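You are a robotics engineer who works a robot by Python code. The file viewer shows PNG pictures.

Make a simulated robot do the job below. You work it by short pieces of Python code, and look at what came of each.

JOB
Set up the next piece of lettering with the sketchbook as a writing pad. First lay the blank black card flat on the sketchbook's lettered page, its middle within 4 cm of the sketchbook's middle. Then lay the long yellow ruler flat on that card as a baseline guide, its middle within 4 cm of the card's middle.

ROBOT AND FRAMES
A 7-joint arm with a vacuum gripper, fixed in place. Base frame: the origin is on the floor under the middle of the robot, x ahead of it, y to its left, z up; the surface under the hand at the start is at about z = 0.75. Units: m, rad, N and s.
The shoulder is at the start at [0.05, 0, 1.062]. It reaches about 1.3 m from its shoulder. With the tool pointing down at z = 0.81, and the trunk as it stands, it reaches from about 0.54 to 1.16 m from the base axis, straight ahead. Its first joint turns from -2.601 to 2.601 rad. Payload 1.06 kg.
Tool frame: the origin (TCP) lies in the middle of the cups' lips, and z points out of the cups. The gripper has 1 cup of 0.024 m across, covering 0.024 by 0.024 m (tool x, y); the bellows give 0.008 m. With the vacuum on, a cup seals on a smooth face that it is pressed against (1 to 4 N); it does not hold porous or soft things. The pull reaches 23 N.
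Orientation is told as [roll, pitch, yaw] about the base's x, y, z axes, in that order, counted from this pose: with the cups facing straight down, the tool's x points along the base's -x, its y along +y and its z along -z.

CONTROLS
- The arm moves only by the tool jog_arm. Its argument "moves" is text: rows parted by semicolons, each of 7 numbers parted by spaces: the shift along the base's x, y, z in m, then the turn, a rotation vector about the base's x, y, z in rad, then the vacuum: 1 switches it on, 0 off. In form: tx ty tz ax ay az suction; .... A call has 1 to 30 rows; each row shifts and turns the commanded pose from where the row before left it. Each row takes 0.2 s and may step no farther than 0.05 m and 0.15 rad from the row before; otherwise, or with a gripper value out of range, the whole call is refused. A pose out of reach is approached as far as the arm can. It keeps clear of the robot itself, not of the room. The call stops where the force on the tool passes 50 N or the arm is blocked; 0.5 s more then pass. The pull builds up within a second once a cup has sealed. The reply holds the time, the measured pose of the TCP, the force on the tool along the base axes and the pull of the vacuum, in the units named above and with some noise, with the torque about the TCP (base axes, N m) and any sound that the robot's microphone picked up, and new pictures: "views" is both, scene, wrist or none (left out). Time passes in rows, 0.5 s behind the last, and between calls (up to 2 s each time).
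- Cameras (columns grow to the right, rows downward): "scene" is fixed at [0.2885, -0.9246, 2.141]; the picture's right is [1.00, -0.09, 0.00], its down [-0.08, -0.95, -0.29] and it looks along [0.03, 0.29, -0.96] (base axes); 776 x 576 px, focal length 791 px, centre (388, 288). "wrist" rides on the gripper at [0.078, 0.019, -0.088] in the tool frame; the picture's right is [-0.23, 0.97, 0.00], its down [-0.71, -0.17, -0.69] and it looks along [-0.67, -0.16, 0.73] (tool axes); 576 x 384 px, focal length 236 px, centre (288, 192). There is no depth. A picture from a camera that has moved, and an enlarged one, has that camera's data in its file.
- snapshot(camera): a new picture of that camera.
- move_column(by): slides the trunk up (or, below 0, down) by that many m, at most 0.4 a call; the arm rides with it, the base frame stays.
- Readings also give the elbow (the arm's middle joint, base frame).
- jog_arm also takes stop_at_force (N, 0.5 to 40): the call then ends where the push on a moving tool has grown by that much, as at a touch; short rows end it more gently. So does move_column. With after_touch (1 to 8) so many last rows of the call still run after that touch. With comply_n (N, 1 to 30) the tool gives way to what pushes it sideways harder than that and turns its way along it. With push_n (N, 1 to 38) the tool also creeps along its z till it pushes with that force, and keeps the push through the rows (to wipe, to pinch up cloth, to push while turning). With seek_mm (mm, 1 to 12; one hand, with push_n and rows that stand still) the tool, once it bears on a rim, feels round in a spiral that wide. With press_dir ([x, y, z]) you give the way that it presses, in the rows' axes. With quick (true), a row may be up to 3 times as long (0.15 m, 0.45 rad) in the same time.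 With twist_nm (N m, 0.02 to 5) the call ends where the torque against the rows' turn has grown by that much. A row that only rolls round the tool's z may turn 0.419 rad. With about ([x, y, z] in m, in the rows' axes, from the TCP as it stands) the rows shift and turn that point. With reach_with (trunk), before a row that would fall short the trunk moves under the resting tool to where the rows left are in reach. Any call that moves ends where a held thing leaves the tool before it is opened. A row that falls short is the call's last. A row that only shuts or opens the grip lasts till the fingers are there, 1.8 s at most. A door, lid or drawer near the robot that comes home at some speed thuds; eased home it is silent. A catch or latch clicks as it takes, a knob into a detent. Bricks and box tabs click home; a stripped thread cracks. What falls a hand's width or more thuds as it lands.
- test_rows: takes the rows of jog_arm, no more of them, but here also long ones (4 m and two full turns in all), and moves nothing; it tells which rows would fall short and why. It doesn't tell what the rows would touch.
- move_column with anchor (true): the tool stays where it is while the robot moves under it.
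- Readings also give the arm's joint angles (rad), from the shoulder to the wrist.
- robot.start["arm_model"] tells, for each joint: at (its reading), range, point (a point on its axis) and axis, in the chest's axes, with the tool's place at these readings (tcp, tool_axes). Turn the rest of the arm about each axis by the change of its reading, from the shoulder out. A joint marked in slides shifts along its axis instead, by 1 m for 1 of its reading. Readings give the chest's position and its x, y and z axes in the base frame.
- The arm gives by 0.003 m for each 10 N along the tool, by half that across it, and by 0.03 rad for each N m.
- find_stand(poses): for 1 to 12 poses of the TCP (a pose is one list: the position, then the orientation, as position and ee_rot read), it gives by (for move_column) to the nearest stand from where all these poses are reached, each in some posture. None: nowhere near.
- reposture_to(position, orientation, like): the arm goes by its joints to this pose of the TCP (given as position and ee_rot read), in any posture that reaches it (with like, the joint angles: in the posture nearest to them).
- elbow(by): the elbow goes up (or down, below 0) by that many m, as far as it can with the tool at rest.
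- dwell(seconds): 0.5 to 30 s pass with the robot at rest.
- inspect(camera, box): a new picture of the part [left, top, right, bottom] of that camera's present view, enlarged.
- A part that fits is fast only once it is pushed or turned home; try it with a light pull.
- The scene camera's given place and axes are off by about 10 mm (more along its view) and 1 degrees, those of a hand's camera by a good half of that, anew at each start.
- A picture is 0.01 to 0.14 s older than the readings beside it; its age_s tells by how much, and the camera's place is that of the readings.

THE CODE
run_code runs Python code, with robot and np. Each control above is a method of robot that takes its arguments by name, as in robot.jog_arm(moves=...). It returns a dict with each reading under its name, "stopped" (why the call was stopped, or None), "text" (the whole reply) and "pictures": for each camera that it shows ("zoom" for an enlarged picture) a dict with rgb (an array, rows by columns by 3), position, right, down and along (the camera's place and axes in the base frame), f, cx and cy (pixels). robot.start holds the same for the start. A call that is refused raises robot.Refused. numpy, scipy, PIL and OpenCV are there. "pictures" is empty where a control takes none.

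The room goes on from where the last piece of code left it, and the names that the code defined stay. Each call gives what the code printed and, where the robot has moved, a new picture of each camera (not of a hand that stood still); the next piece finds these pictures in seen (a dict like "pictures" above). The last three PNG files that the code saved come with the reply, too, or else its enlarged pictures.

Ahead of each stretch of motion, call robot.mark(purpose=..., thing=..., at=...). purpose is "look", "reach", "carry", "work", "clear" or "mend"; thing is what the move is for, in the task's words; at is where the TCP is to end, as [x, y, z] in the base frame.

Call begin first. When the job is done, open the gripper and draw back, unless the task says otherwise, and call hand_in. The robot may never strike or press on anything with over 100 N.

Request:
begin()

```text
The code runs in /workdir/runs/start0.
t: 0.0
position: [0.6369, -0.4553, 0.9673]
ee_rot: [0.0, 0.0, 0.0]
wrist_force: [-0.6, 0.1, 0.3]
ft_torque: [0.0, -0.02, 0.01]
pull: 0.1
joint angles: [0.66, 1.703, 0.084, 0.185, 0.0, -1.703, -0.66]
elbow: [0.5608, -0.3928, 1.1486]
trunk travel left (down, up): [-0.557, 0.153]
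chest position: [0.0011, 0.0001, 1.0616]
chest axes: [[1.0, 0.0002, 0.0], [-0.0002, 1.0, 0.0], [0.0, 0.0, 1.0]]
at 0 s; pictures: scene, wrist
```

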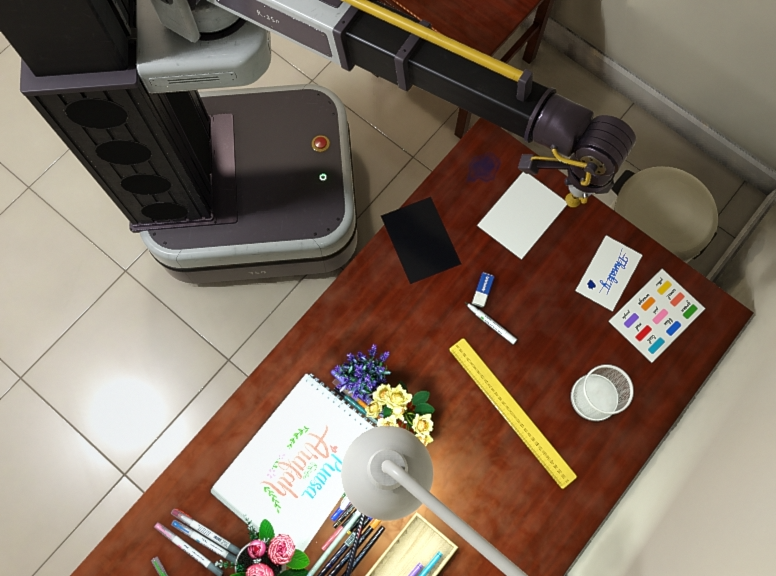

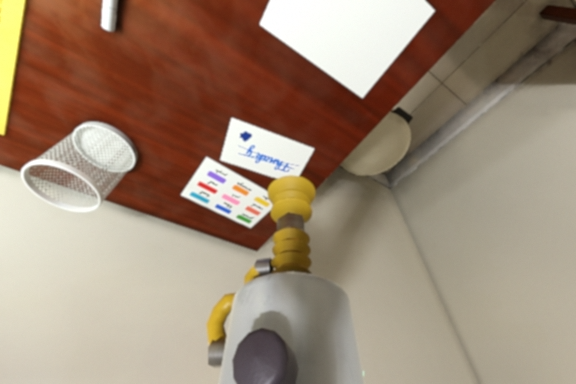

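```python
print(robot.start.keys())
print(robot.start["arm_model"])
for k,p in robot.start["pictures"].items():
    print(k,{a:b for a,b in p.items() if a!='rgb'})
r=robot.inspect(camera="scene",box=[190,330,490,576])
r=robot.inspect(camera="scene",box=[360,170,540,310])
r=robot.inspect(camera="scene",box=[420,320,640,500])
```

```text
dict_keys(['stopped', 'text', 't', 'position', 'ee_rot', 'wrist_force', 'ft_torque', 'pull', 'joint angles', 'elbow', 'trunk travel left (down, up)', 'chest position', 'chest axes', 'pictures', 'arm_model'])
{'at': [0.65956, 1.70257, 0.08325, 0.18588, 0.0, -1.70257, -0.65973], 'range': [[-2.56563, 2.56563], [0.66323, 2.40855], [0.0, 0.31416], [0.0, 0.31416], [-2.86234, 2.86234], [-2.00713, 2.00713], [-3.00197, 3.00197]], 'point': [[0.05, 0.0, -0.1299], [0.05, 0.0, 0.0001], [0.3972, -0.2692, 0.0583], [0.5585, -0.3943, 0.0854], [0.5585, -0.3943, 0.0854], [0.6368, -0.455, 0.0985], [0.6368, -0.455, 0.0335]], 'axis': [[0.0, 0.0, -1.0], [-0.6128, -0.7903, 0.0], [0.7834, -0.6075, 0.1315], [0.7834, -0.6075, 0.1315], [0.7834, -0.6075, 0.1315], [-0.6128, -0.7903, 0.0], [0.0, 0.0, -1.0]], 'slides': [False, False, True, True, False, False, False], 'tcp': [0.6368, -0.455, -0.0945], 'tool_axes': [[-1.0, -0.0002, 0.0], [-0.0002, 1.0, 0.0], [0.0, 0.0, -1.0]]}
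scene {'position': array([ 0.2885, -0.9246,  2.141 ]), 'right': array([ 0.9963, -0.0858,  0.    ]), 'down': array([-0.0821, -0.9528, -0.2923]), 'along': array([ 0.0251,  0.2912, -0.9563]), 'f': 791.3, 'cx': 388.0, 'cy': 288.0, 'age_s': 0.082}
wrist {'position': array([ 0.559 , -0.4377,  1.0559]), 'right': array([ 0.2348,  0.972 , -0.0012]), 'down': array([ 0.7088, -0.1704,  0.6846]), 'along': array([ 0.6652, -0.1615, -0.729 ]), 'f': 236.1, 'cx': 288.0, 'cy': 192.0, 'age_s': 0.084}
at 0 s; pictures: 002_zoom.png, 003_zoom.png, 004_zoom.png
```

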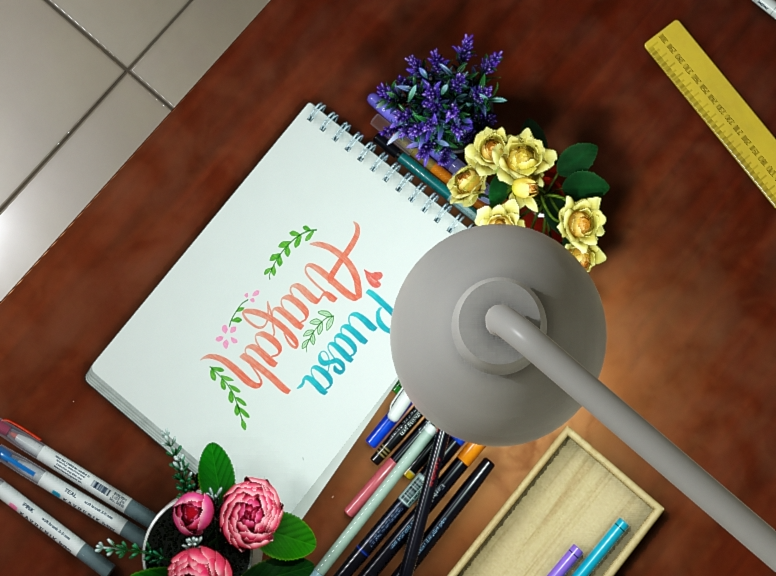

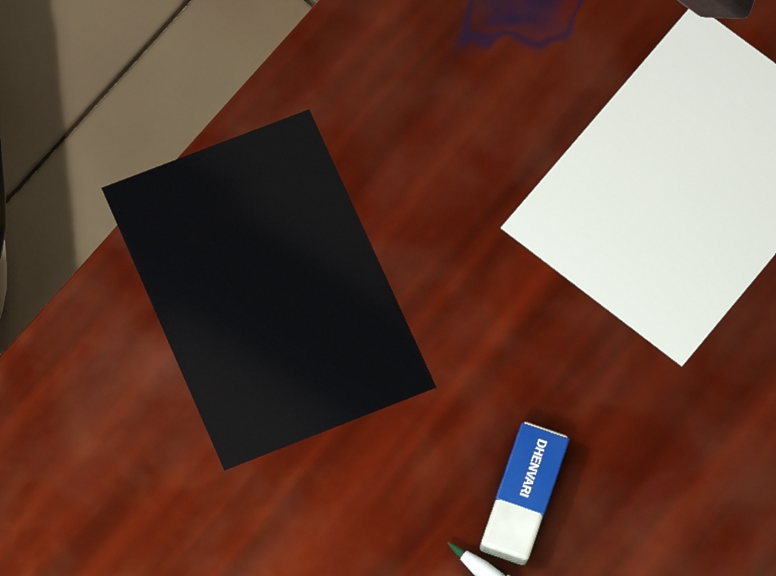

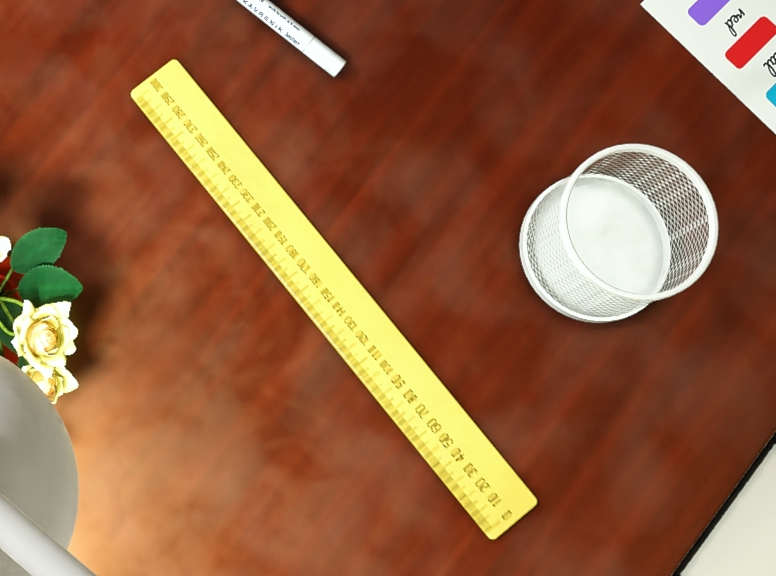

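```python
S=robot.start["pictures"]["scene"]; W0=robot.start["pictures"]["wrist"]
def ray(c,u,v):
    d=c['along']+c['right']*(u-c['cx'])/c['f']+c['down']*(v-c['cy'])/c['f']
    return np.array(c['position']),d
def bp(c,u,v,z):
    o,d=ray(c,u,v); return o+d*(z-o[2])/d[2]
def proj(c,p):
    q=np.array(p)-c['position']; z=q@c['along']
    return np.array([c['cx']+c['f']*(q@c['right'])/z,c['cy']+c['f']*(q@c['down'])/z])
np.set_printoptions(precision=4,suppress=True)
Z1=robot.inspect(camera="scene",box=[190,330,490,576])['pictures']['zoom']
Z2=robot.inspect(camera="scene",box=[360,170,540,310])['pictures']['zoom']
Z3=robot.inspect(camera="scene",box=[420,320,640,500])['pictures']['zoom']
print({a:b for a,b in Z1.items() if a!='rgb'})
card=np.array([bp(Z2,u,v,.75) for u,v in [(102,187),(309,110),(436,387),(224,469)]]);print('card',card,card.mean(0),np.linalg.norm(card-np.roll(card,1,0),axis=1))
rul=np.array([bp(Z3,u,v,.752) for u,v in [(129,94),(176,57),(539,502),(492,541)]]);print('ruler',rul,rul.mean(0),np.linalg.norm(rul-np.roll(rul,1,0),axis=1))
bk=np.array([bp(Z1,u,v,.765) for u,v in [(308,101),(88,375),(283,530),(470,226)]]);print('book',bk,bk.mean(0),np.linalg.norm(bk-np.roll(bk,1,0),axis=1))
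for z in [1.0,1.1,1.2,1.3,1.4]:
    a=bp(Z1,391,335,z);b=bp(Z1,606,335,z);print(z,(a+b)/2,np.linalg.norm(a-b), bp(Z1,776,550,z))
print('white card scene',bp(Z2,500,228,.75),bp(Z2,682,366,.75),bp(S,567,201,.75))
print('white card wrist',bp(W0,260,24,.75),bp(W0,363,97,.75),bp(W0,435,11,.75))
print(proj(S,robot.start['position']))
robot.inspect(camera="scene",box=[490,70,670,230])
robot.inspect(camera="scene",box=[200,0,600,200])
robot.inspect(camera="scene",box=[190,470,330,576])
```

```text
{'position': array([ 0.2885, -0.9246,  2.141 ]), 'right': array([ 0.9963, -0.0858,  0.    ]), 'down': array([-0.0821, -0.9528, -0.2923]), 'along': array([ 0.0251,  0.2912, -0.9563]), 'f': 1852.7, 'cx': 500.4, 'cy': -98.3, 'age_s': 0.082}
card [[ 0.3232 -0.3569  0.75  ]
 [ 0.4219 -0.3269  0.75  ]
 [ 0.4652 -0.4665  0.75  ]
 [ 0.3663 -0.4968  0.75  ]] [ 0.3941 -0.4118  0.75  ] [0.1465 0.1032 0.1462 0.1034]
ruler [[ 0.4242 -0.6257  0.752 ]
 [ 0.4528 -0.6068  0.752 ]
 [ 0.6184 -0.866   0.752 ]
 [ 0.5903 -0.8839  0.752 ]] [ 0.5214 -0.7456  0.752 ] [0.3071 0.0343 0.3076 0.0333]
book [[ 0.167  -0.6493  0.765 ]
 [-0.002  -0.8353  0.765 ]
 [ 0.1325 -0.9531  0.765 ]
 [ 0.2808 -0.7527  0.765 ]] [ 0.1446 -0.7976  0.765 ] [0.1538 0.2513 0.1788 0.2493]
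1.0 [ 0.2939 -0.8484  1.    ] 0.12922102228109014 [ 0.4443 -0.9838  1.    ]
1.1 [ 0.2935 -0.8551  1.1   ] 0.11789577931166947 [ 0.4307 -0.9787  1.1   ]
1.2 [ 0.293  -0.8617  1.2   ] 0.10657053634224878 [ 0.417  -0.9735  1.2   ]
1.3 [ 0.2925 -0.8684  1.3   ] 0.0952452933728281 [ 0.4034 -0.9683  1.3   ]
1.4 [ 0.292  -0.8751  1.4   ] 0.08392005040340744 [ 0.3897 -0.9631  1.4   ]
white card scene [ 0.5031 -0.3926  0.75  ] [ 0.5771 -0.4661  0.75  ] [ 0.6791 -0.3578  0.75  ]
white card wrist [ 0.5925 -0.4768  0.75  ] [ 0.6974 -0.372   0.75  ] [ 0.6243 -0.2977  0.75  ]
[579.5158 205.1883]
at 0 s; pictures: 008_zoom.png, 009_zoom.png, 010_zoom.png
```

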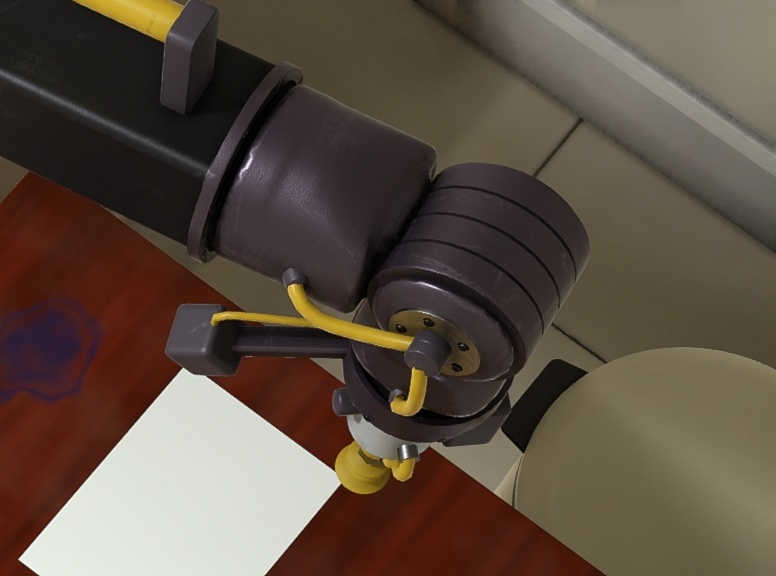

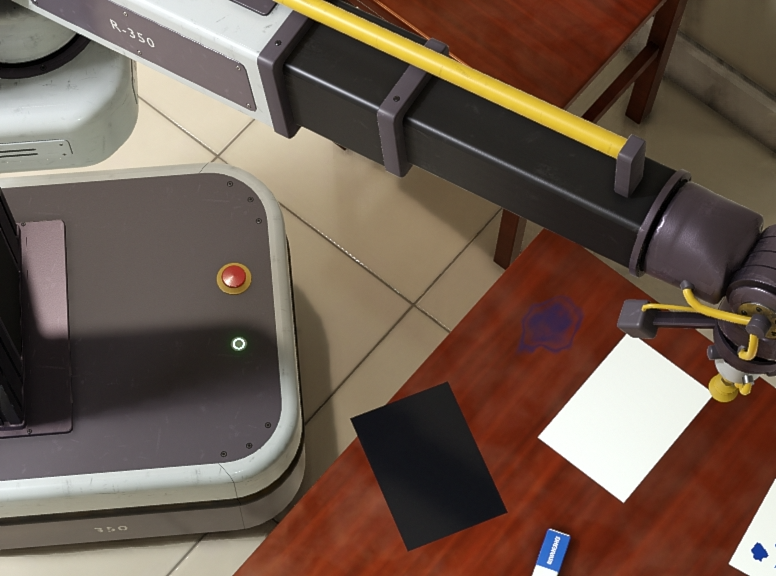

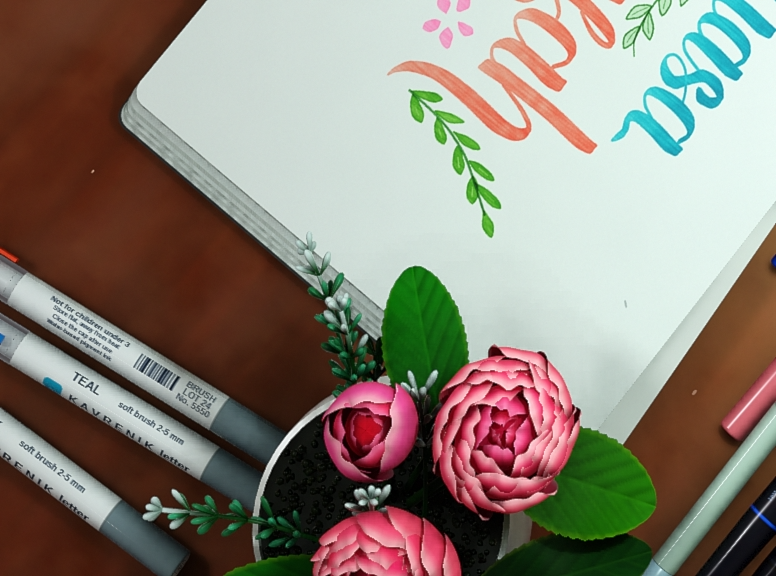

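```python
from scipy.interpolate import CubicSpline, PchipInterpolator
from PIL import Image
cmd=np.array(list(robot.start['position'])+[0.0])
def plan(wps,step=0.04,astep=0.13,start=None):
    P=np.vstack([cmd if start is None else start]+[np.array(w,float) for w in wps])
    d=np.diff(P,axis=0); L=np.maximum(np.linalg.norm(d[:,:3],axis=1)/step,np.abs(d[:,3])/astep)
    s=np.r_[0,np.cumsum(L)]; f=PchipInterpolator(s,P,axis=0)
    ss=np.linspace(0,s[-1],600); Q=f(ss); d=np.diff(Q,axis=0)
    l=np.r_[0,np.cumsum(np.maximum(np.linalg.norm(d[:,:3],axis=1)/step,np.abs(d[:,3])/astep))]
    n=1
    while True:
        w=np.array([min(1,(i+1)/3,(n-i)/3) for i in range(n)])
        if w.sum()>=l[-1]: break
        n+=1
    t=np.r_[0,np.cumsum(w)]/w.sum()*l[-1]
    return f(np.interp(t,l,ss))
def rows(Q,vac):
    return "; ".join("%.5f %.5f %.5f 0 0 %.5f %d"%(*d,vac) for d in np.diff(Q,axis=0))
def go(wps,vac,step=0.04,**kw):
    global cmd
    Q=plan(wps,step); r=robot.jog_arm(moves=rows(Q,vac),**kw)
    cmd=Q[-1].copy() if not r['stopped'] else np.array(list(r['position'])+[r['ee_rot'][2]])
    print(r['text']); return r
Q=plan([[0.409,-0.424,0.91,-1.05],[0.409,-0.424,0.745,-1.05]])
print(robot.test_rows(moves=rows(Q,0))['text'])
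print(robot.find_stand(poses=[[0.409,-0.424,0.745,0,0,-1.05],[0.16,-0.81,0.76,0,0,-0.5],[0.535,-0.757,0.745,0,0,-0.8],[0.28,-0.55,0.95,0,0,-0.8]])['text'])
robot.mark(purpose="reach",thing="blank black card",at=[0.409,-0.424,0.75])
r=go([[0.409,-0.424,0.91,-1.05]],0)
```

```text
every row is in reach
by: 0.0
t: 2.7
position: [0.4082, -0.4231, 0.9091]
ee_rot: [0.003, -0.002, -1.048]
wrist_force: [0.0, 0.2, 0.1]
ft_torque: [0.0, -0.02, -0.01]
pull: 0.1
joint angles: [0.871, 1.642, 0.002, 0.073, 0.003, -1.641, 0.178]
elbow: [0.3411, -0.3458, 1.0929]
joints allow a turn about the tool's z of: [2.793, -3.142]
trunk travel left (down, up): [-0.557, 0.153]
chest position: [0.001, 0.0001, 1.0616]
chest axes: [[1.0, 0.0, 0.0001], [0.0, 1.0, 0.0], [-0.0001, 0.0, 1.0]]
at 3 s; pictures: scene, wrist
```

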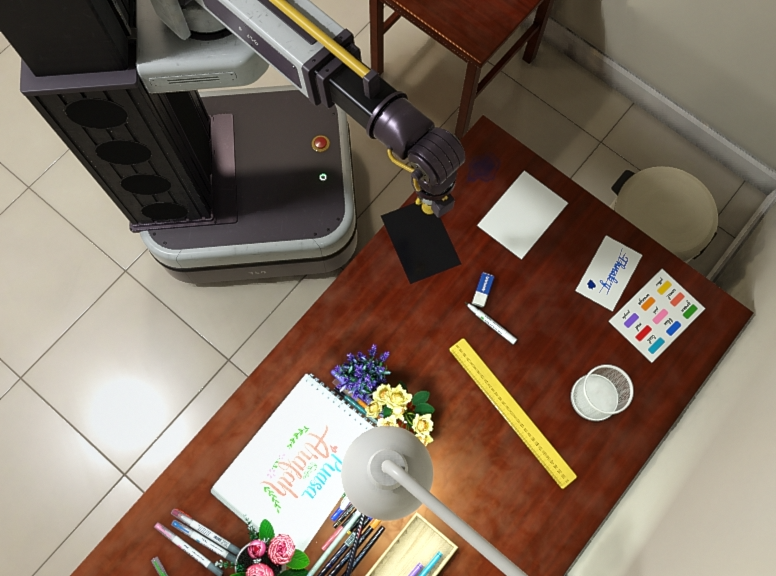

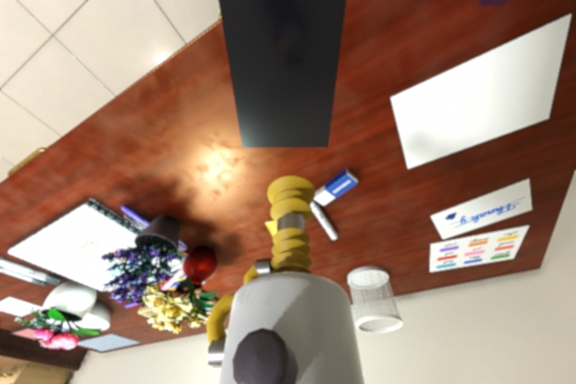

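```python
W1=seen['wrist']; S1=seen['scene']; p1=np.array(r['position'])
print({a:b for a,b in W1.items() if a!='rgb'})
WZ1=robot.inspect(camera="wrist",box=[0,190,240,360])['pictures']['zoom']
SZ1=robot.inspect(camera="scene",box=[360,100,520,240])['pictures']['zoom']
WZ2=robot.inspect(camera="wrist",box=[220,0,576,290])['pictures']['zoom']
print(WZ1['rgb'].shape,WZ2['rgb'].shape)
```

```text
{'position': array([ 0.383 , -0.3465,  0.997 ]), 'right': array([0.959 , 0.2833, 0.0047]), 'down': array([ 0.2032, -0.6989,  0.6857]), 'along': array([ 0.1976, -0.6567, -0.7278]), 'f': 236.1, 'cx': 288.0, 'cy': 192.0, 'age_s': 0.097}
(384, 576, 3) (384, 576, 3)
at 3 s; pictures: 015_zoom.png, 016_zoom.png, 017_zoom.png
```

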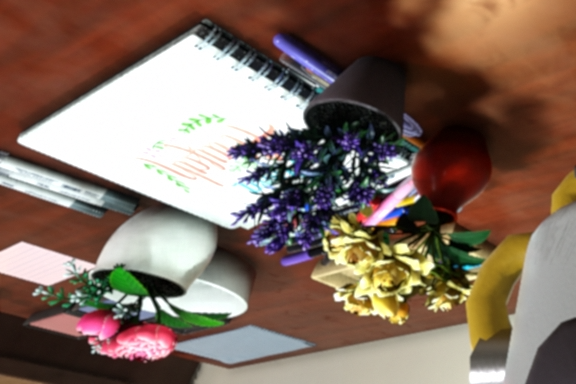

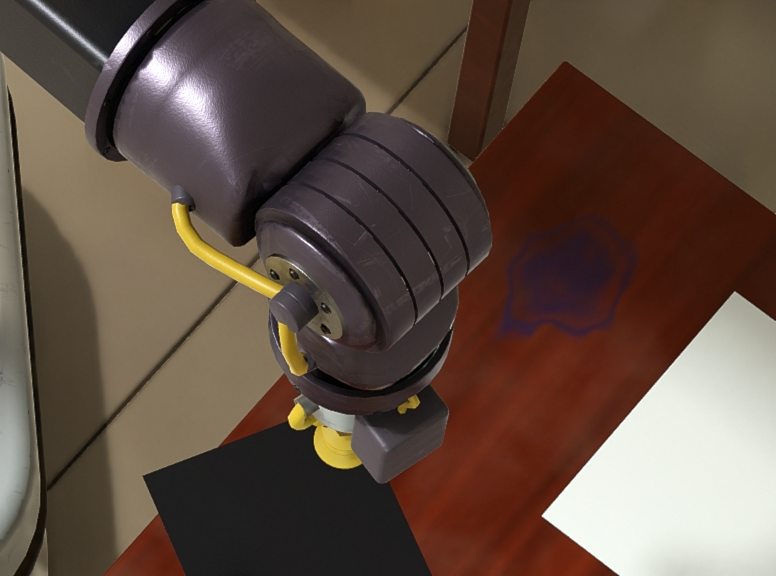

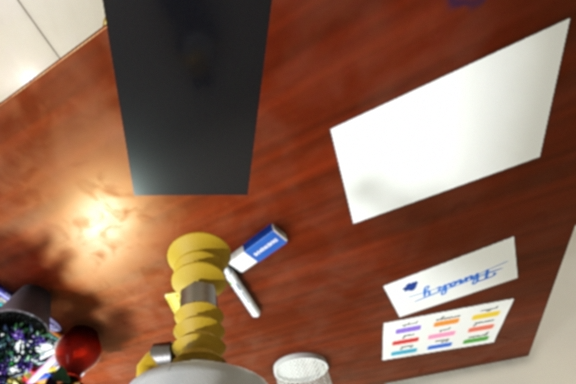

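```python
import cv2
from scipy.optimize import least_squares
from scipy.spatial.transform import Rotation as R
def fix(c,x):
    M=np.array([c['right'],c['down'],c['along']]).T
    M2=M@R.from_rotvec(x[3:6]).as_matrix()
    d=dict(c); d['position']=np.array(c['position'])+M@x[:3]; d['right'],d['down'],d['along']=M2.T
    return d
from scipy.ndimage import map_coordinates
def edge(c,a,b,ch=1,w=4,lo=.12,hi=.88):
    g=c['rgb'][...,ch].astype(float); a=np.array(a,float);b=np.array(b,float)
    t=(b-a)/np.linalg.norm(b-a); n=np.array([-t[1],t[0]]); pts=[]
    o=np.arange(-w,w+.01,.25)
    for s in np.linspace(lo,hi,25):
        p=a+(b-a)*s; q=p+o[:,None]*n
        v=map_coordinates(g,[q[:,1]-.5,q[:,0]-.5],order=1,mode='nearest'); d=np.abs(np.gradient(v)); d=np.clip(d-.4*d.max(),0,None)+1e-9
        pts.append(p+n*(o@d)/d.sum())
    vx,vy,x0,y0=cv2.fitLine(np.float32(pts),cv2.DIST_HUBER,0,.01,.01).ravel()
    return np.cross([x0,y0,1],[x0+vx,y0+vy,1])
def quad(c,P,**k):
    L=[edge(c,P[i],P[(i+1)%4],**k) for i in range(4)]
    X=[np.cross(L[i-1],L[i]) for i in range(4)]
    return np.array([x[:2]/x[2] for x in X])
ws=quad(S1,[(477,226),(522,259),(568,204),(525,171)])
ts=quad(S1,[(575,290),(610,310),(642,255),(607,236)])
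cs=quad(S1,[(609,322),(651,362),(704,307),(663,269)])
w1=quad(W1,[(390,97),(408,169),(549,118),(572,13)])
t1=quad(W1,[(430,215),(442,239),(532,209),(529,178)])
c1=quad(W1,[(430,244),(429,272),(513,260),(529,225)])
t0=quad(W0,[(231,117),(220,160),(297,186),(315,149)],hi=.6)
bs=quad(Z2,[(102,187),(309,110),(436,387),(224,469)],ch=0)
print(ws,w1,t0,bs)
pts=[]
w0=[None,(260,24),(363,97.5),(435,11)]
for i in range(4):
    pts.append([('s',S1,ws[i]),('w',W1,w1[i])]+([('w',W0,w0[i])] if w0[i] else []))
    pts.append([('s',S1,ts[i]),('w',W1,t1[i])]+([('w',W0,t0[i])] if i!=2 else []))
    pts.append([('s',S1,cs[i]),('w',W1,c1[i])]+([('w',W0,[(206,156),(180,195),(250,228)][i])] if i!=3 else []))
pts.append([('s',Z2,bs[2]),('w',WZ2,(248,194.5))]);pts.append([('s',Z2,bs[3]),('w',WZ2,(134,194))])
pts.append([('s',S1,(753,312)),('w',W1,(541,268)),('w',W0,(257,250))])
X0=np.array([bp(p[0][1],*p[0][2],.75)[:2] for p in pts])
def res(x):
    xs,xw,z=x[:6],x[6:12],x[12]; X=x[13:].reshape(-1,2); e=[]
    for p,xy in zip(pts,X):
        for k,c,uv in p:
            e+=list((proj(fix(c,xs if k=='s' else xw),[*xy,z])-uv)/(0.7*c['f']/(791 if k=='s' else 236)))
    e+=list((proj(fix(S,xs),robot.start['position'])-[572.8,199.7])/1.)
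    e+=list((proj(fix(SZ1,xs),p1)-[343,441])/4.)
    e+=list(xs/[.01,.01,.02,.017,.017,.017])+list(xw/[.006,.006,.008,.01,.01,.01])+[(z-.75)/.01]
    return np.array(e)
sol=least_squares(res,np.r_[np.zeros(12),.75,X0.ravel()],loss='soft_l1')
xs,xw,zt=sol.x[:6],sol.x[6:12],sol.x[12];print(xs,xw,zt,np.abs(sol.fun).max(),sol.fun.std())
def sp(c,u,v,z): return bp(fix(c,xs),u,v,z)
def wp(c,u,v,z): return bp(fix(c,xw),u,v,z)
def tri(*obs):
    A=np.zeros((3,3));b=np.zeros(3);rs=[]
    for c,u,v in obs:
        o,d=ray(c,u,v);d=d/np.linalg.norm(d);M=np.eye(3)-np.outer(d,d);A+=M;b+=M@o;rs.append((M,o))
    p=np.linalg.solve(A,b);return p,round(max(np.linalg.norm(M@(p-o)) for M,o in rs),4)
card=np.array([sp(Z2,*uv,zt) for uv in bs]);print('card',card,card.mean(0),np.linalg.norm(card-np.roll(card,1,0),axis=1))
rul=np.array([sp(Z3,u,v,zt+.002) for u,v in [(129,94),(176,57),(539,502),(492,541)]]);print('ruler',rul,rul.mean(0),np.linalg.norm(rul-np.roll(rul,1,0),axis=1))
A,B=fix(Z1,xs),fix(WZ1,xw)
print('book c1',tri((A,308,102),(B,202,24)),'c2',tri((A,90,370),(B,18,139)))
print('pink',tri((A,250,512),(B,148,345)),'rose',tri((A,522,157),(B,390,285)),'lav',tri((A,440,95),(B,290,235)))
g=wp(W1,218,163,zt);o=fix(W1,xw)['position'];d=g-o;d[2]*=-1
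for z in [1.1,1.15,1.2,1.25,1.3]: print(g+d*(z-g[2])/d[2],sp(Z1,498,335,z))
```

```text
[[476.7553 225.4678]
 [521.4599 259.4207]
 [568.5286 202.9035]
 [524.1718 170.481 ]] [[389.8403  97.2177]
 [407.5506 169.6272]
 [548.8882 118.9088]
 [572.4576  12.3693]] [[231.1504 116.8744]
 [219.6435 160.3699]
 [294.286  184.8101]
 [315.6184 148.5306]] [[101.4124 187.936 ]
 [309.2461 109.0851]
 [436.5126 387.5169]
 [224.3491 470.6937]]
[ 0.0001  0.0018 -0.0172 -0.0057  0.0045  0.0039] [ 0.0009 -0.0033 -0.0016  0.01   -0.0052 -0.0084] 0.7474722669163465 2.541687642889746 0.5568670778163795
card [[ 0.3293 -0.3664  0.7475]
 [ 0.4297 -0.3357  0.7475]
 [ 0.473  -0.4774  0.7475]
 [ 0.3726 -0.5082  0.7475]] [ 0.4012 -0.4219  0.7475] [0.1483 0.105  0.1482 0.1049]
ruler [[ 0.4305 -0.6378  0.7495]
 [ 0.4596 -0.6189  0.7495]
 [ 0.6264 -0.882   0.7495]
 [ 0.5979 -0.9     0.7495]] [ 0.5286 -0.7597  0.7495] [0.311  0.0347 0.3116 0.0337]
book c1 (array([ 0.1708, -0.66  ,  0.7516]), np.float64(0.0018)) c2 (array([-0.0011, -0.8443,  0.7563]), np.float64(0.0007))
pink (array([ 0.1249, -0.9523,  0.8638]), np.float64(0.0014)) rose (array([ 0.3262, -0.7342,  0.8692]), np.float64(0.001)) lav (array([ 0.2729, -0.6849,  0.8653]), np.float64(0.0012))
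[ 0.2948 -0.8209  1.1   ] [ 0.2959 -0.8671  1.1   ]
[ 0.2875 -0.8607  1.15  ] [ 0.2955 -0.8701  1.15  ]
[ 0.2802 -0.9005  1.2   ] [ 0.2951 -0.8731  1.2   ]
[ 0.2728 -0.9402  1.25  ] [ 0.2948 -0.8762  1.25  ]
[ 0.2655 -0.98    1.3   ] [ 0.2944 -0.8792  1.3   ]
at 3 s; pictures: none, as the robot has not moved
```

```python
robot.mark(purpose="reach",thing="blank black card",at=[0.402,-0.4225,0.746])
r=go([[0.402,-0.4225,0.762,-1.05]],0)
r=go([[0.402,-0.4225,0.738,-1.05]],0,step=0.003,stop_at_force=1.5)
if r['stopped']:
    r=robot.jog_arm(moves="; ".join(["0 0 0 0 0 0 1"]*3));print(r['text'])
```

```text
t: 4.4
position: [0.4011, -0.4241, 0.7609]
ee_rot: [0.004, -0.003, -1.045]
wrist_force: [-0.2, -0.7, 0.3]
ft_torque: [-0.03, -0.04, 0.0]
pull: 0.0
joint angles: [0.878, 1.375, 0.007, 0.073, 0.003, -1.374, 0.168]
elbow: [0.338, -0.3487, 0.9743]
joints allow a turn about the tool's z of: [2.793, -3.142]
trunk travel left (down, up): [-0.557, 0.153]
chest position: [0.0011, 0.0, 1.0616]
chest axes: [[1.0, 0.0, 0.0], [0.0, 1.0, 0.0001], [0.0, -0.0001, 1.0]]
t: 6.3
position: [0.4012, -0.4219, 0.7504]
ee_rot: [0.004, -0.003, -1.045]
wrist_force: [0.5, 0.2, 1.3]
ft_torque: [0.02, -0.01, 0.04]
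pull: 0.1
joint angles: [0.878, 1.356, 0.009, 0.073, 0.002, -1.354, 0.168]
elbow: [0.3374, -0.3474, 0.9632]
joints allow a turn about the tool's z of: [2.793, -3.142]
trunk travel left (down, up): [-0.557, 0.153]
chest position: [0.0011, 0.0001, 1.0615]
chest axes: [[1.0, 0.0, 0.0], [0.0, 1.0, 0.0], [0.0, 0.0, 1.0]]
stopped in row 7: the force on the tool changed by as much as was asked; the commanded pose now lies on the row's line, as far along as the tool got
t: 7.5
position: [0.4012, -0.4219, 0.7503]
ee_rot: [0.002, -0.003, -1.045]
wrist_force: [-0.7, 0.4, 0.5]
mean force: [0.17, 0.29, 0.58]
ft_torque: [0.02, 0.01, -0.01]
pull: 16.6
joint angles: [0.878, 1.354, 0.009, 0.073, 0.002, -1.354, 0.168]
elbow: [0.3374, -0.3474, 0.9632]
joints allow a turn about the tool's z of: [2.793, -3.142]
trunk travel left (down, up): [-0.557, 0.153]
chest position: [0.0011, 0.0001, 1.0616]
chest axes: [[1.0, 0.0, 0.0], [0.0, 1.0, 0.0], [0.0, 0.0, 1.0]]
at 8 s; pictures: scene, wrist
```

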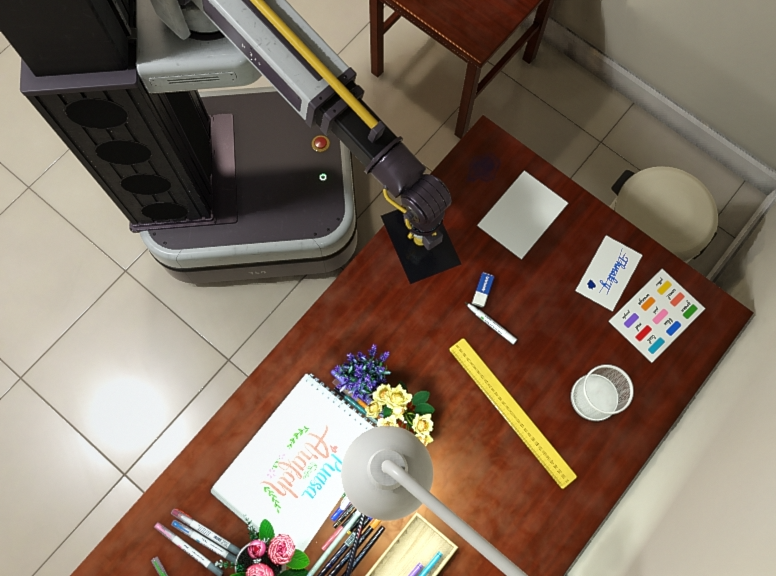

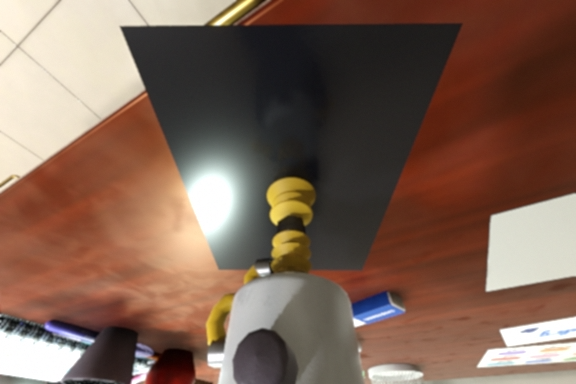

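```python
W2=seen['wrist']; print(cmd)
cc=np.array([wp(W2,u,v,.7505) for u,v in [(122,26),(462,23),(364,270),(218,269)]]);print(cc,cc.mean(0))
ZB=robot.inspect(camera="scene",box=[195,360,425,576])['pictures']['zoom']
ZP=robot.inspect(camera="scene",box=[285,470,405,576])['pictures']['zoom']
ZS=robot.inspect(camera="scene",box=[290,345,420,445])['pictures']['zoom']
```

```text
[ 0.4012 -0.4219  0.7504 -1.045 ]
[[ 0.3327 -0.3683  0.7505]
 [ 0.4284 -0.3388  0.7505]
 [ 0.4708 -0.4731  0.7505]
 [ 0.3732 -0.5022  0.7505]] [ 0.4013 -0.4206  0.7505]
at 8 s; pictures: 022_zoom.png, 023_zoom.png, 024_zoom.png
```

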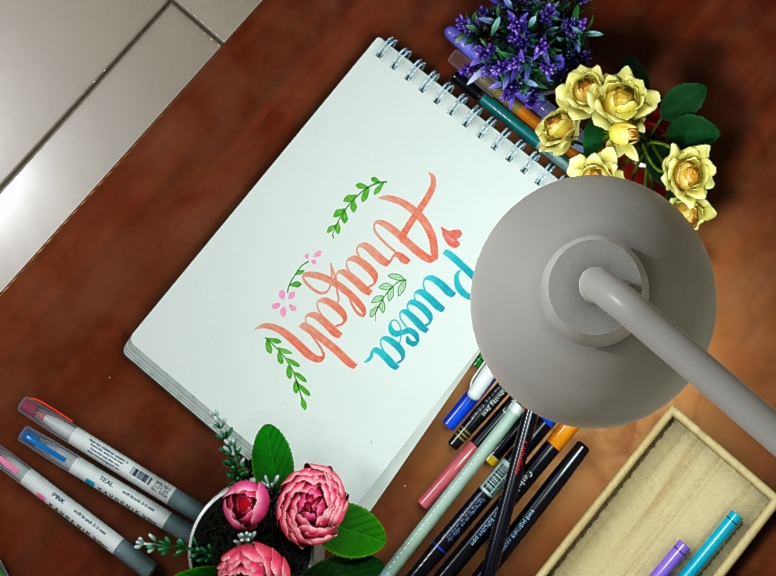

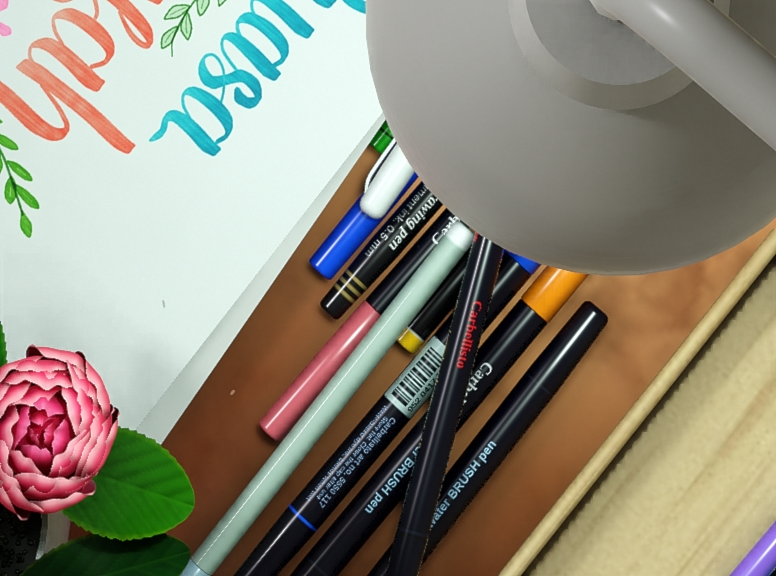

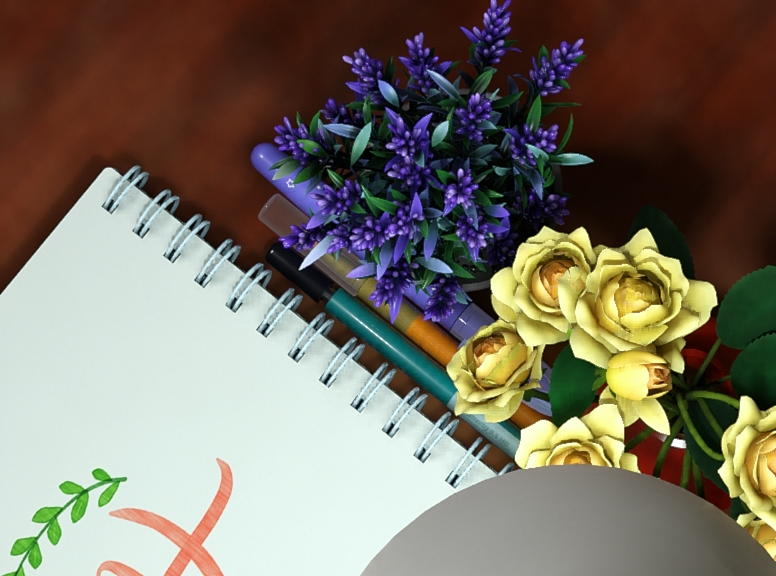

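```python
zb=.76
def line(a,b): return np.cross([*a,1],[*b,1])
def inter(l,m): x=np.cross(l,m); return x[:2]/x[2]
f=lambda c,u,v: sp(c,u,v,zb)[:2]
Ll=line(f(ZB,374,40),f(ZB,133,333)); Ls=line(f(ZS,112,167),f(ZS,497,472)); Lb=line(f(ZB,134,347),f(ZB,252,452)); Lr=line(f(ZP,380,117),f(ZP,140,447))
bk=np.array([inter(Ll,Ls),inter(Ll,Lb),inter(Lb,Lr),inter(Lr,Ls)]);bc=bk.mean(0)
print(bk,bc,np.linalg.norm(bk-np.roll(bk,1,0),axis=1))
ang=lambda v: np.degrees(np.arctan2(v[1],v[0]))
print(ang(bk[0]-bk[1]),ang(bk[3]-bk[2]),ang(bk[3]-bk[0]),ang(bk[2]-bk[1]),'card',ang(card[2]-card[1]),'ruler',ang(rul[2]-rul[1]))
def rect(c,a,L,Wd):
    a=np.radians(a);u=np.array([np.cos(a),np.sin(a)]);v=np.array([-u[1],u[0]])
    return [c+u*L/2*i+v*Wd/2*j for i,j in [(1,1),(1,-1),(-1,-1),(-1,1)]]
def draw(c,items,name):
    im=c['rgb'].copy();cf=fix(c,xs)
    for P,col in items:
        cv2.polylines(im,[np.int32([proj(cf,[*p,zb]) for p in P])],True,col,2)
        cv2.circle(im,tuple(int(a) for a in proj(cf,[*np.mean(P,0),zb])),4,col,-1)
    Image.fromarray(im).save(name)
U=lambda a: np.array([np.cos(np.radians(a)),np.sin(np.radians(a))])
for n,(a,sa,s1,s2) in enumerate([(47,40,.026,.026),(15,15,.016,.02),(-95,-95,.016,.02)]):
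    draw(ZB,[(bk,(0,255,0)),(rect(bc-U(sa)*s1,a,.148,.105),(0,0,0)),(rect(bc-U(sa)*(s1+s2),a,.311,.034),(255,160,0))],f'lay{n}.png')
```

```text
[[ 0.1705 -0.6603]
 [-0.0021 -0.8436]
 [ 0.1302 -0.9737]
 [ 0.2998 -0.7819]] [ 0.1496 -0.8149] [0.1775 0.2518 0.1855 0.2561]
46.72399895607542 48.507798461589886 -43.24326611021644 -44.52614322256358 card -73.04301419332862 ruler -57.63779688590477
at 8 s; pictures: lay0.png, lay1.png, lay2.png
```

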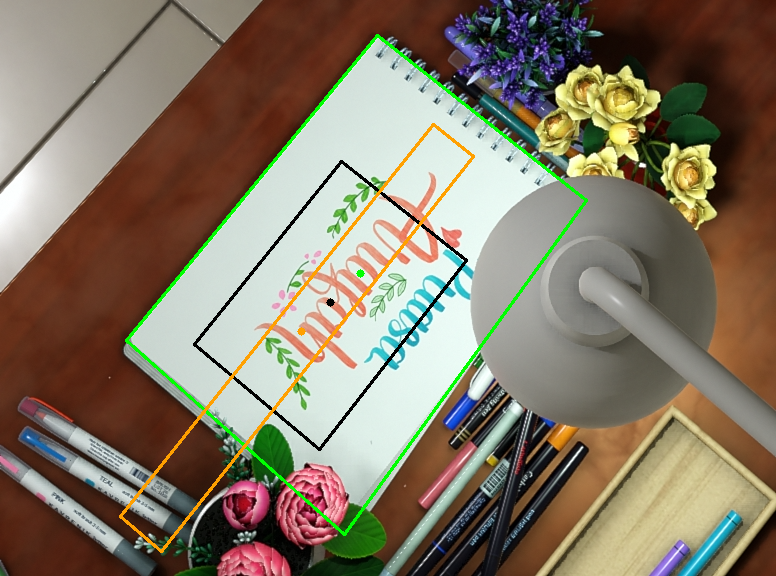

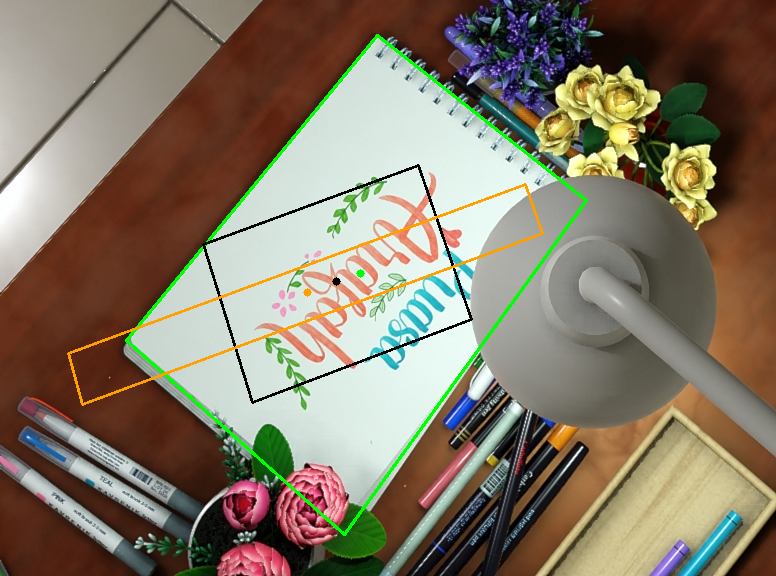

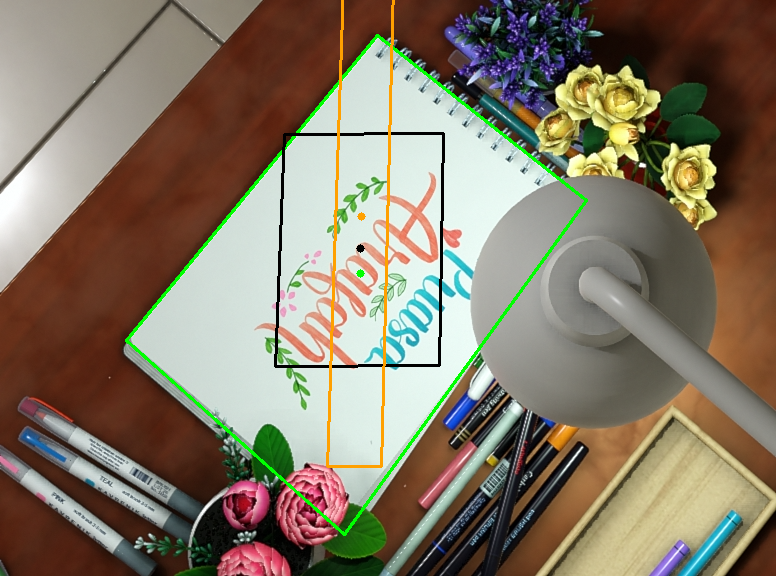

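```python
A=fix(ZB,xs)
print('sprig',tri((A,216,412),(B,68,263)),tri((A,216,412),(B,34,292)),'sprig2',tri((A,137,543),(B,34,292)),'leaf',tri((A,270,425),(B,112,268)),tri((A,270,425),(B,148,295)))
def cyl(c,u,v,z,rad,top,bot=.75): return (sp(c,u,v,z)[:2],rad,bot,top)
OBS={'lav':cyl(ZS,430,165,.85,.052,.89),'rose':cyl(ZB,635,150,.85,.06,.89),'rose1':cyl(ZS,492,372,.85,.018,.88),
     'pink':cyl(ZB,313,505,.86,.028,.88),'leaf':cyl(ZB,272,452,.84,.018,.86),'sprig':cyl(ZB,222,425,.84,.012,.86),'lamp':cyl(Z1,498,335,1.12,.06,1.5,1.08),
     'cup':cyl(Z3,630,225,.82,.05,.86)}
print(OBS)
def clear(Q,held=None):
    Q=np.array([Q[i]+(Q[i+1]-Q[i])*t for i in range(len(Q)-1) for t in (0,.33,.67,1)]);out={}
    for q in Q:
        y=np.degrees(q[3]);parts=[('cam',q[:2]+U(y+166)*.083,.022,q[2]+.07,q[2]+.12),('box',q[:2]+U(y)*.045,.03,q[2]+.06,q[2]+.13),('cup',q[:2],.025,q[2],q[2]+.1),('wrist',q[:2],.06,q[2]+.09,q[2]+.24)]
        if held:
            P=rect(q[:2],y+held[0],held[1],held[2])
            parts+=[('held',P[i]+(P[(i+1)%4]-P[i])*t,0,q[2]-.003,q[2]) for i in range(4) for t in np.linspace(0,1,12)]
        for n,(c,rad,lo,hi) in OBS.items():
            for pn,p,pr,a,b in parts:
                d=np.hypot(max(0,np.linalg.norm(p-c)-rad-pr),max(0,a-hi,lo-b))
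                if d<out.get(n,(9,))[0]: out[n]=(round(d,3),pn,q.round(3))
    for k,v in out.items():print(k,v)
AL=13.5
ct=bc-.018*U(30); off=-73.04-np.degrees(cmd[3]); yt=np.radians(AL-off);print(ct,off,yt)
wps=[[.399,-.424,.785,cmd[3]],[.31,-.505,.895,-.70],[.18,-.64,.92,0.0],[.128,-.765,.86,yt-.03],[ct[0],ct[1],.782,yt]]
Q=plan(wps);print(len(Q));clear(Q,(off,.148,.105));print(robot.test_rows(moves=rows(Q,1))['text'])
```

```text
sprig (array([ 0.0644, -0.8947,  0.8264]), np.float64(0.0)) (array([ 0.0639, -0.8931,  0.8488]), np.float64(0.0047)) sprig2 (array([ 0.0154, -0.9656,  0.8296]), np.float64(0.0002)) leaf (array([ 0.0935, -0.9039,  0.8239]), np.float64(0.003)) (array([ 0.11  , -0.9102,  0.8394]), np.float64(0.0123))
{'lav': (array([ 0.2713, -0.6868]), 0.052, 0.75, 0.89), 'rose': (array([ 0.3316, -0.7634]), 0.06, 0.75, 0.89), 'rose1': (array([ 0.2841, -0.7481]), 0.018, 0.75, 0.88), 'pink': (array([ 0.1243, -0.953 ]), 0.028, 0.75, 0.88), 'leaf': (array([ 0.099 , -0.9211]), 0.018, 0.75, 0.86), 'sprig': (array([ 0.0699, -0.9029]), 0.012, 0.75, 0.86), 'lamp': (array([ 0.2957, -0.8683]), 0.06, 1.08, 1.5), 'cup': (array([ 0.6804, -0.7471]), 0.05, 0.75, 0.86)}
[ 0.134  -0.8239] -13.165910408828985 0.465407934675893
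20
lav (np.float64(0.005), 'held', array([ 0.145, -0.706,  0.898,  0.272]))
rose (np.float64(0.05), 'held', array([ 0.15 , -0.695,  0.904,  0.229]))
rose1 (np.float64(0.047), 'held', array([ 0.15 , -0.695,  0.904,  0.229]))
pink (np.float64(0.042), 'wrist', array([ 0.134, -0.824,  0.782,  0.465]))
leaf (np.float64(0.016), 'held', array([ 0.134, -0.824,  0.782,  0.465]))
sprig (np.float64(0.0), 'held', array([ 0.134, -0.824,  0.782,  0.465]))
lamp (np.float64(0.063), 'wrist', array([ 0.129, -0.796,  0.826,  0.456]))
cup (np.float64(0.29), 'held', array([ 0.389, -0.433,  0.813, -1.015]))
every row is in reach
at 8 s; pictures: scene, wrist
```

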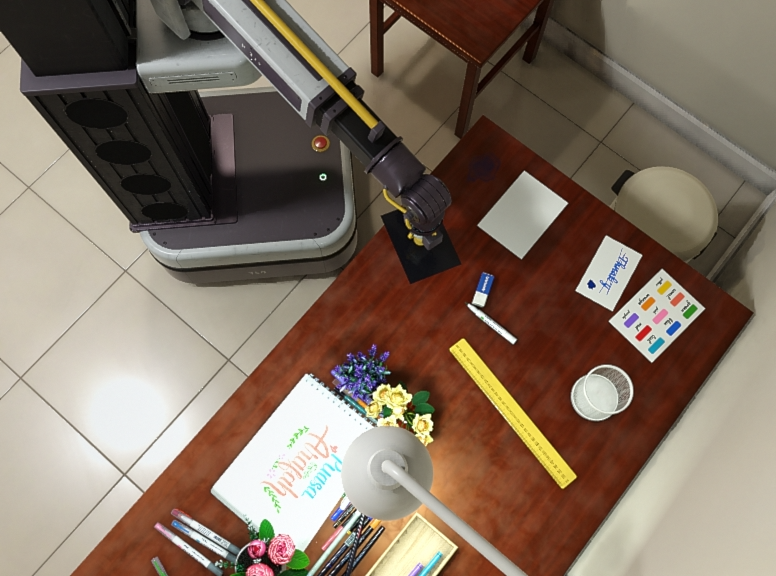

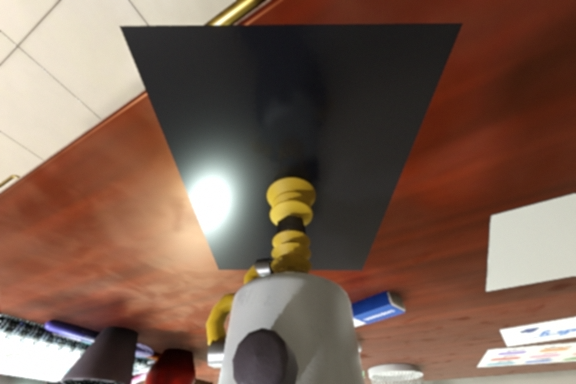

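```python
OBS['sprig']=cyl(ZB,222,425,.83,.012,.85,.805);OBS['leaf']=cyl(ZB,272,452,.83,.018,.85,.805);OBS['pot']=cyl(ZB,257,545,.81,.043,.82)
ct=bc-.018*U(26);print(ct)
wps=[[.399,-.424,.785,cmd[3]],[.29,-.49,.87,-.70],[.135,-.62,.89,-0.05],[.105,-.745,.85,yt-.08],[ct[0]-.003,ct[1]+.009,.795,yt],[ct[0],ct[1],.777,yt]]
Q=plan(wps);print(len(Q));clear(Q,(off,.148,.105));print(robot.test_rows(moves=rows(Q,1))['text'])
```

```text
[ 0.1334 -0.8228]
20
lav (np.float64(0.013), 'held', array([ 0.202, -0.549,  0.884, -0.389]))
rose (np.float64(0.073), 'held', array([ 0.133, -0.823,  0.777,  0.465]))
rose1 (np.float64(0.072), 'held', array([ 0.132, -0.817,  0.789,  0.465]))
pink (np.float64(0.043), 'wrist', array([ 0.133, -0.823,  0.777,  0.465]))
leaf (np.float64(0.028), 'held', array([ 0.132, -0.817,  0.789,  0.465]))
sprig (np.float64(0.014), 'held', array([ 0.13 , -0.812,  0.795,  0.464]))
lamp (np.float64(0.07), 'wrist', array([ 0.125, -0.802,  0.809,  0.461]))
cup (np.float64(0.29), 'held', array([ 0.398, -0.425,  0.789, -1.044]))
pot (np.float64(0.04), 'held', array([ 0.133, -0.823,  0.777,  0.465]))
every row is in reach
at 8 s; pictures: scene, wrist
```

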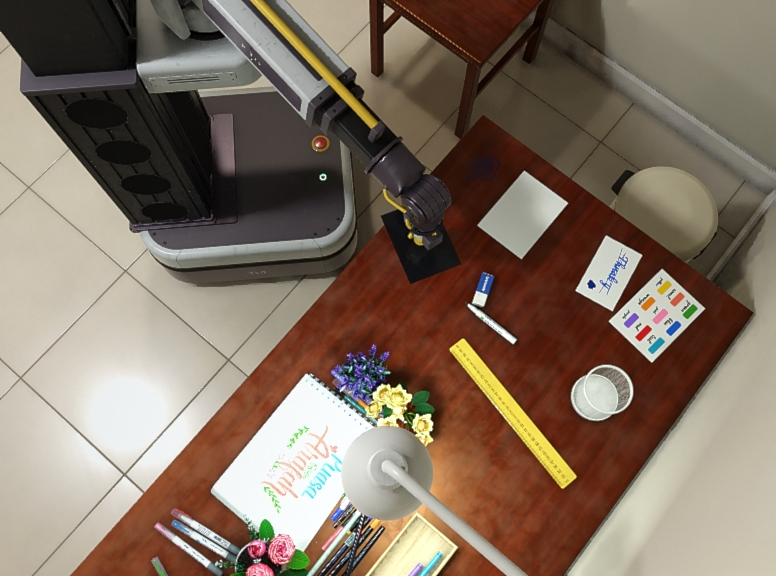

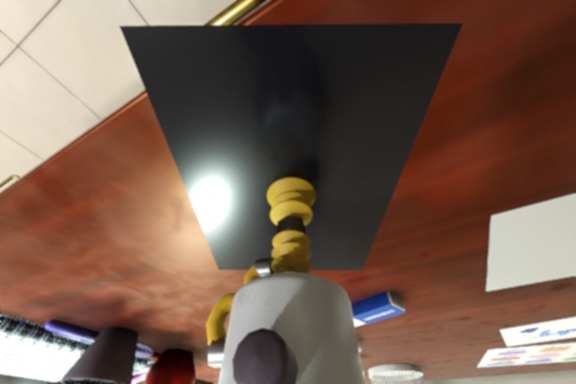

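```python
wps=[[.399,-.424,.785,cmd[3]],[.28,-.48,.885,-.70],[.125,-.61,.905,-0.05],[.103,-.745,.855,yt-.08],[ct[0]-.003,ct[1]+.011,.795,yt],[ct[0],ct[1],.777,yt]]
Q=plan(wps);clear(Q,(off,.148,.105));t=robot.test_rows(moves=rows(Q,1))['text'];print(t)
assert 'every row' in t
robot.mark(purpose="carry",thing="blank black card",at=[float(ct[0]),float(ct[1]),0.761])
r=go(wps,1)
```

```text
lav (np.float64(0.031), 'held', array([ 0.186, -0.54 ,  0.9  , -0.374]))
rose (np.float64(0.073), 'held', array([ 0.133, -0.823,  0.777,  0.465]))
rose1 (np.float64(0.072), 'held', array([ 0.132, -0.817,  0.788,  0.465]))
pink (np.float64(0.043), 'wrist', array([ 0.133, -0.823,  0.777,  0.465]))
leaf (np.float64(0.029), 'held', array([ 0.132, -0.817,  0.788,  0.465]))
sprig (np.float64(0.015), 'held', array([ 0.13 , -0.812,  0.795,  0.464]))
lamp (np.float64(0.07), 'wrist', array([ 0.126, -0.801,  0.808,  0.462]))
cup (np.float64(0.29), 'held', array([ 0.398, -0.424,  0.788, -1.045]))
pot (np.float64(0.04), 'held', array([ 0.133, -0.823,  0.777,  0.465]))
every row is in reach
t: 11.9
position: [0.1341, -0.8249, 0.7758]
ee_rot: [0.004, 0.002, 0.462]
wrist_force: [0.4, -1.2, 0.0]
ft_torque: [0.0, 0.0, 0.03]
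pull: 16.7
joint angles: [1.47, 1.459, 0.155, 0.199, 0.0, -1.461, -1.93]
elbow: [0.1246, -0.7253, 0.9793]
joints allow a turn about the tool's z of: [4.887, -1.047]
trunk travel left (down, up): [-0.557, 0.153]
chest position: [0.0011, 0.0, 1.0616]
chest axes: [[1.0, 0.0, 0.0], [0.0, 1.0, 0.0001], [0.0, -0.0001, 1.0]]
at 12 s; pictures: scene, wrist
```

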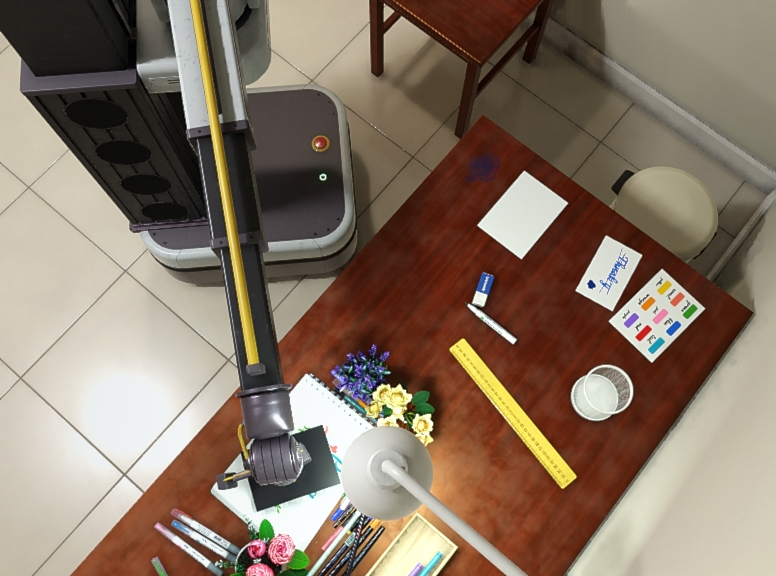

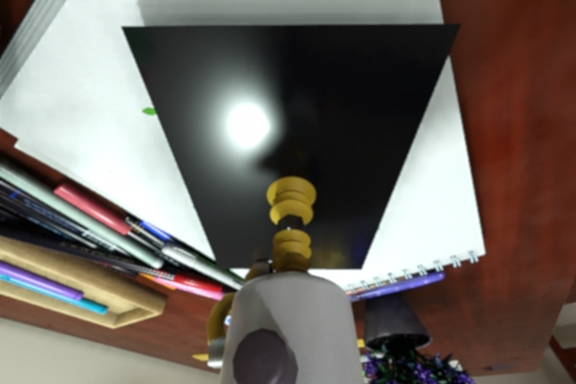

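```python
W3=seen['wrist'];C=fix(W3,xw)
print('c1',tri((fix(ZB,xs),378,36),(C,485,254)))
for z in (.757,.76,.763): print(z,wp(W3,485,254,z),wp(W3,-1,100,z),wp(W3,14,146,z),wp(W3,441,0,z),wp(W3,64,0,z))
ZC=robot.inspect(camera="scene",box=[195,360,425,576])['pictures']['zoom']
```

```text
c1 (array([ 0.1707, -0.6609,  0.7611]), np.float64(0.0))
0.757 [ 0.1756 -0.6536  0.757 ] [ 0.1215 -0.9612  0.757 ] [ 0.1476 -0.9676  0.757 ] [ 0.0458 -0.7899  0.757 ] [ 0.0755 -0.9183  0.757 ]
0.76 [ 0.1721 -0.6589  0.76  ] [ 0.1195 -0.9579  0.76  ] [ 0.1449 -0.9641  0.76  ] [ 0.0459 -0.7914  0.76  ] [ 0.0748 -0.9162  0.76  ]
0.763 [ 0.1686 -0.6643  0.763 ] [ 0.1176 -0.9545  0.763 ] [ 0.1422 -0.9606  0.763 ] [ 0.0461 -0.7929  0.763 ] [ 0.0741 -0.9141  0.763 ]
at 12 s; pictures: 032_zoom.png
```

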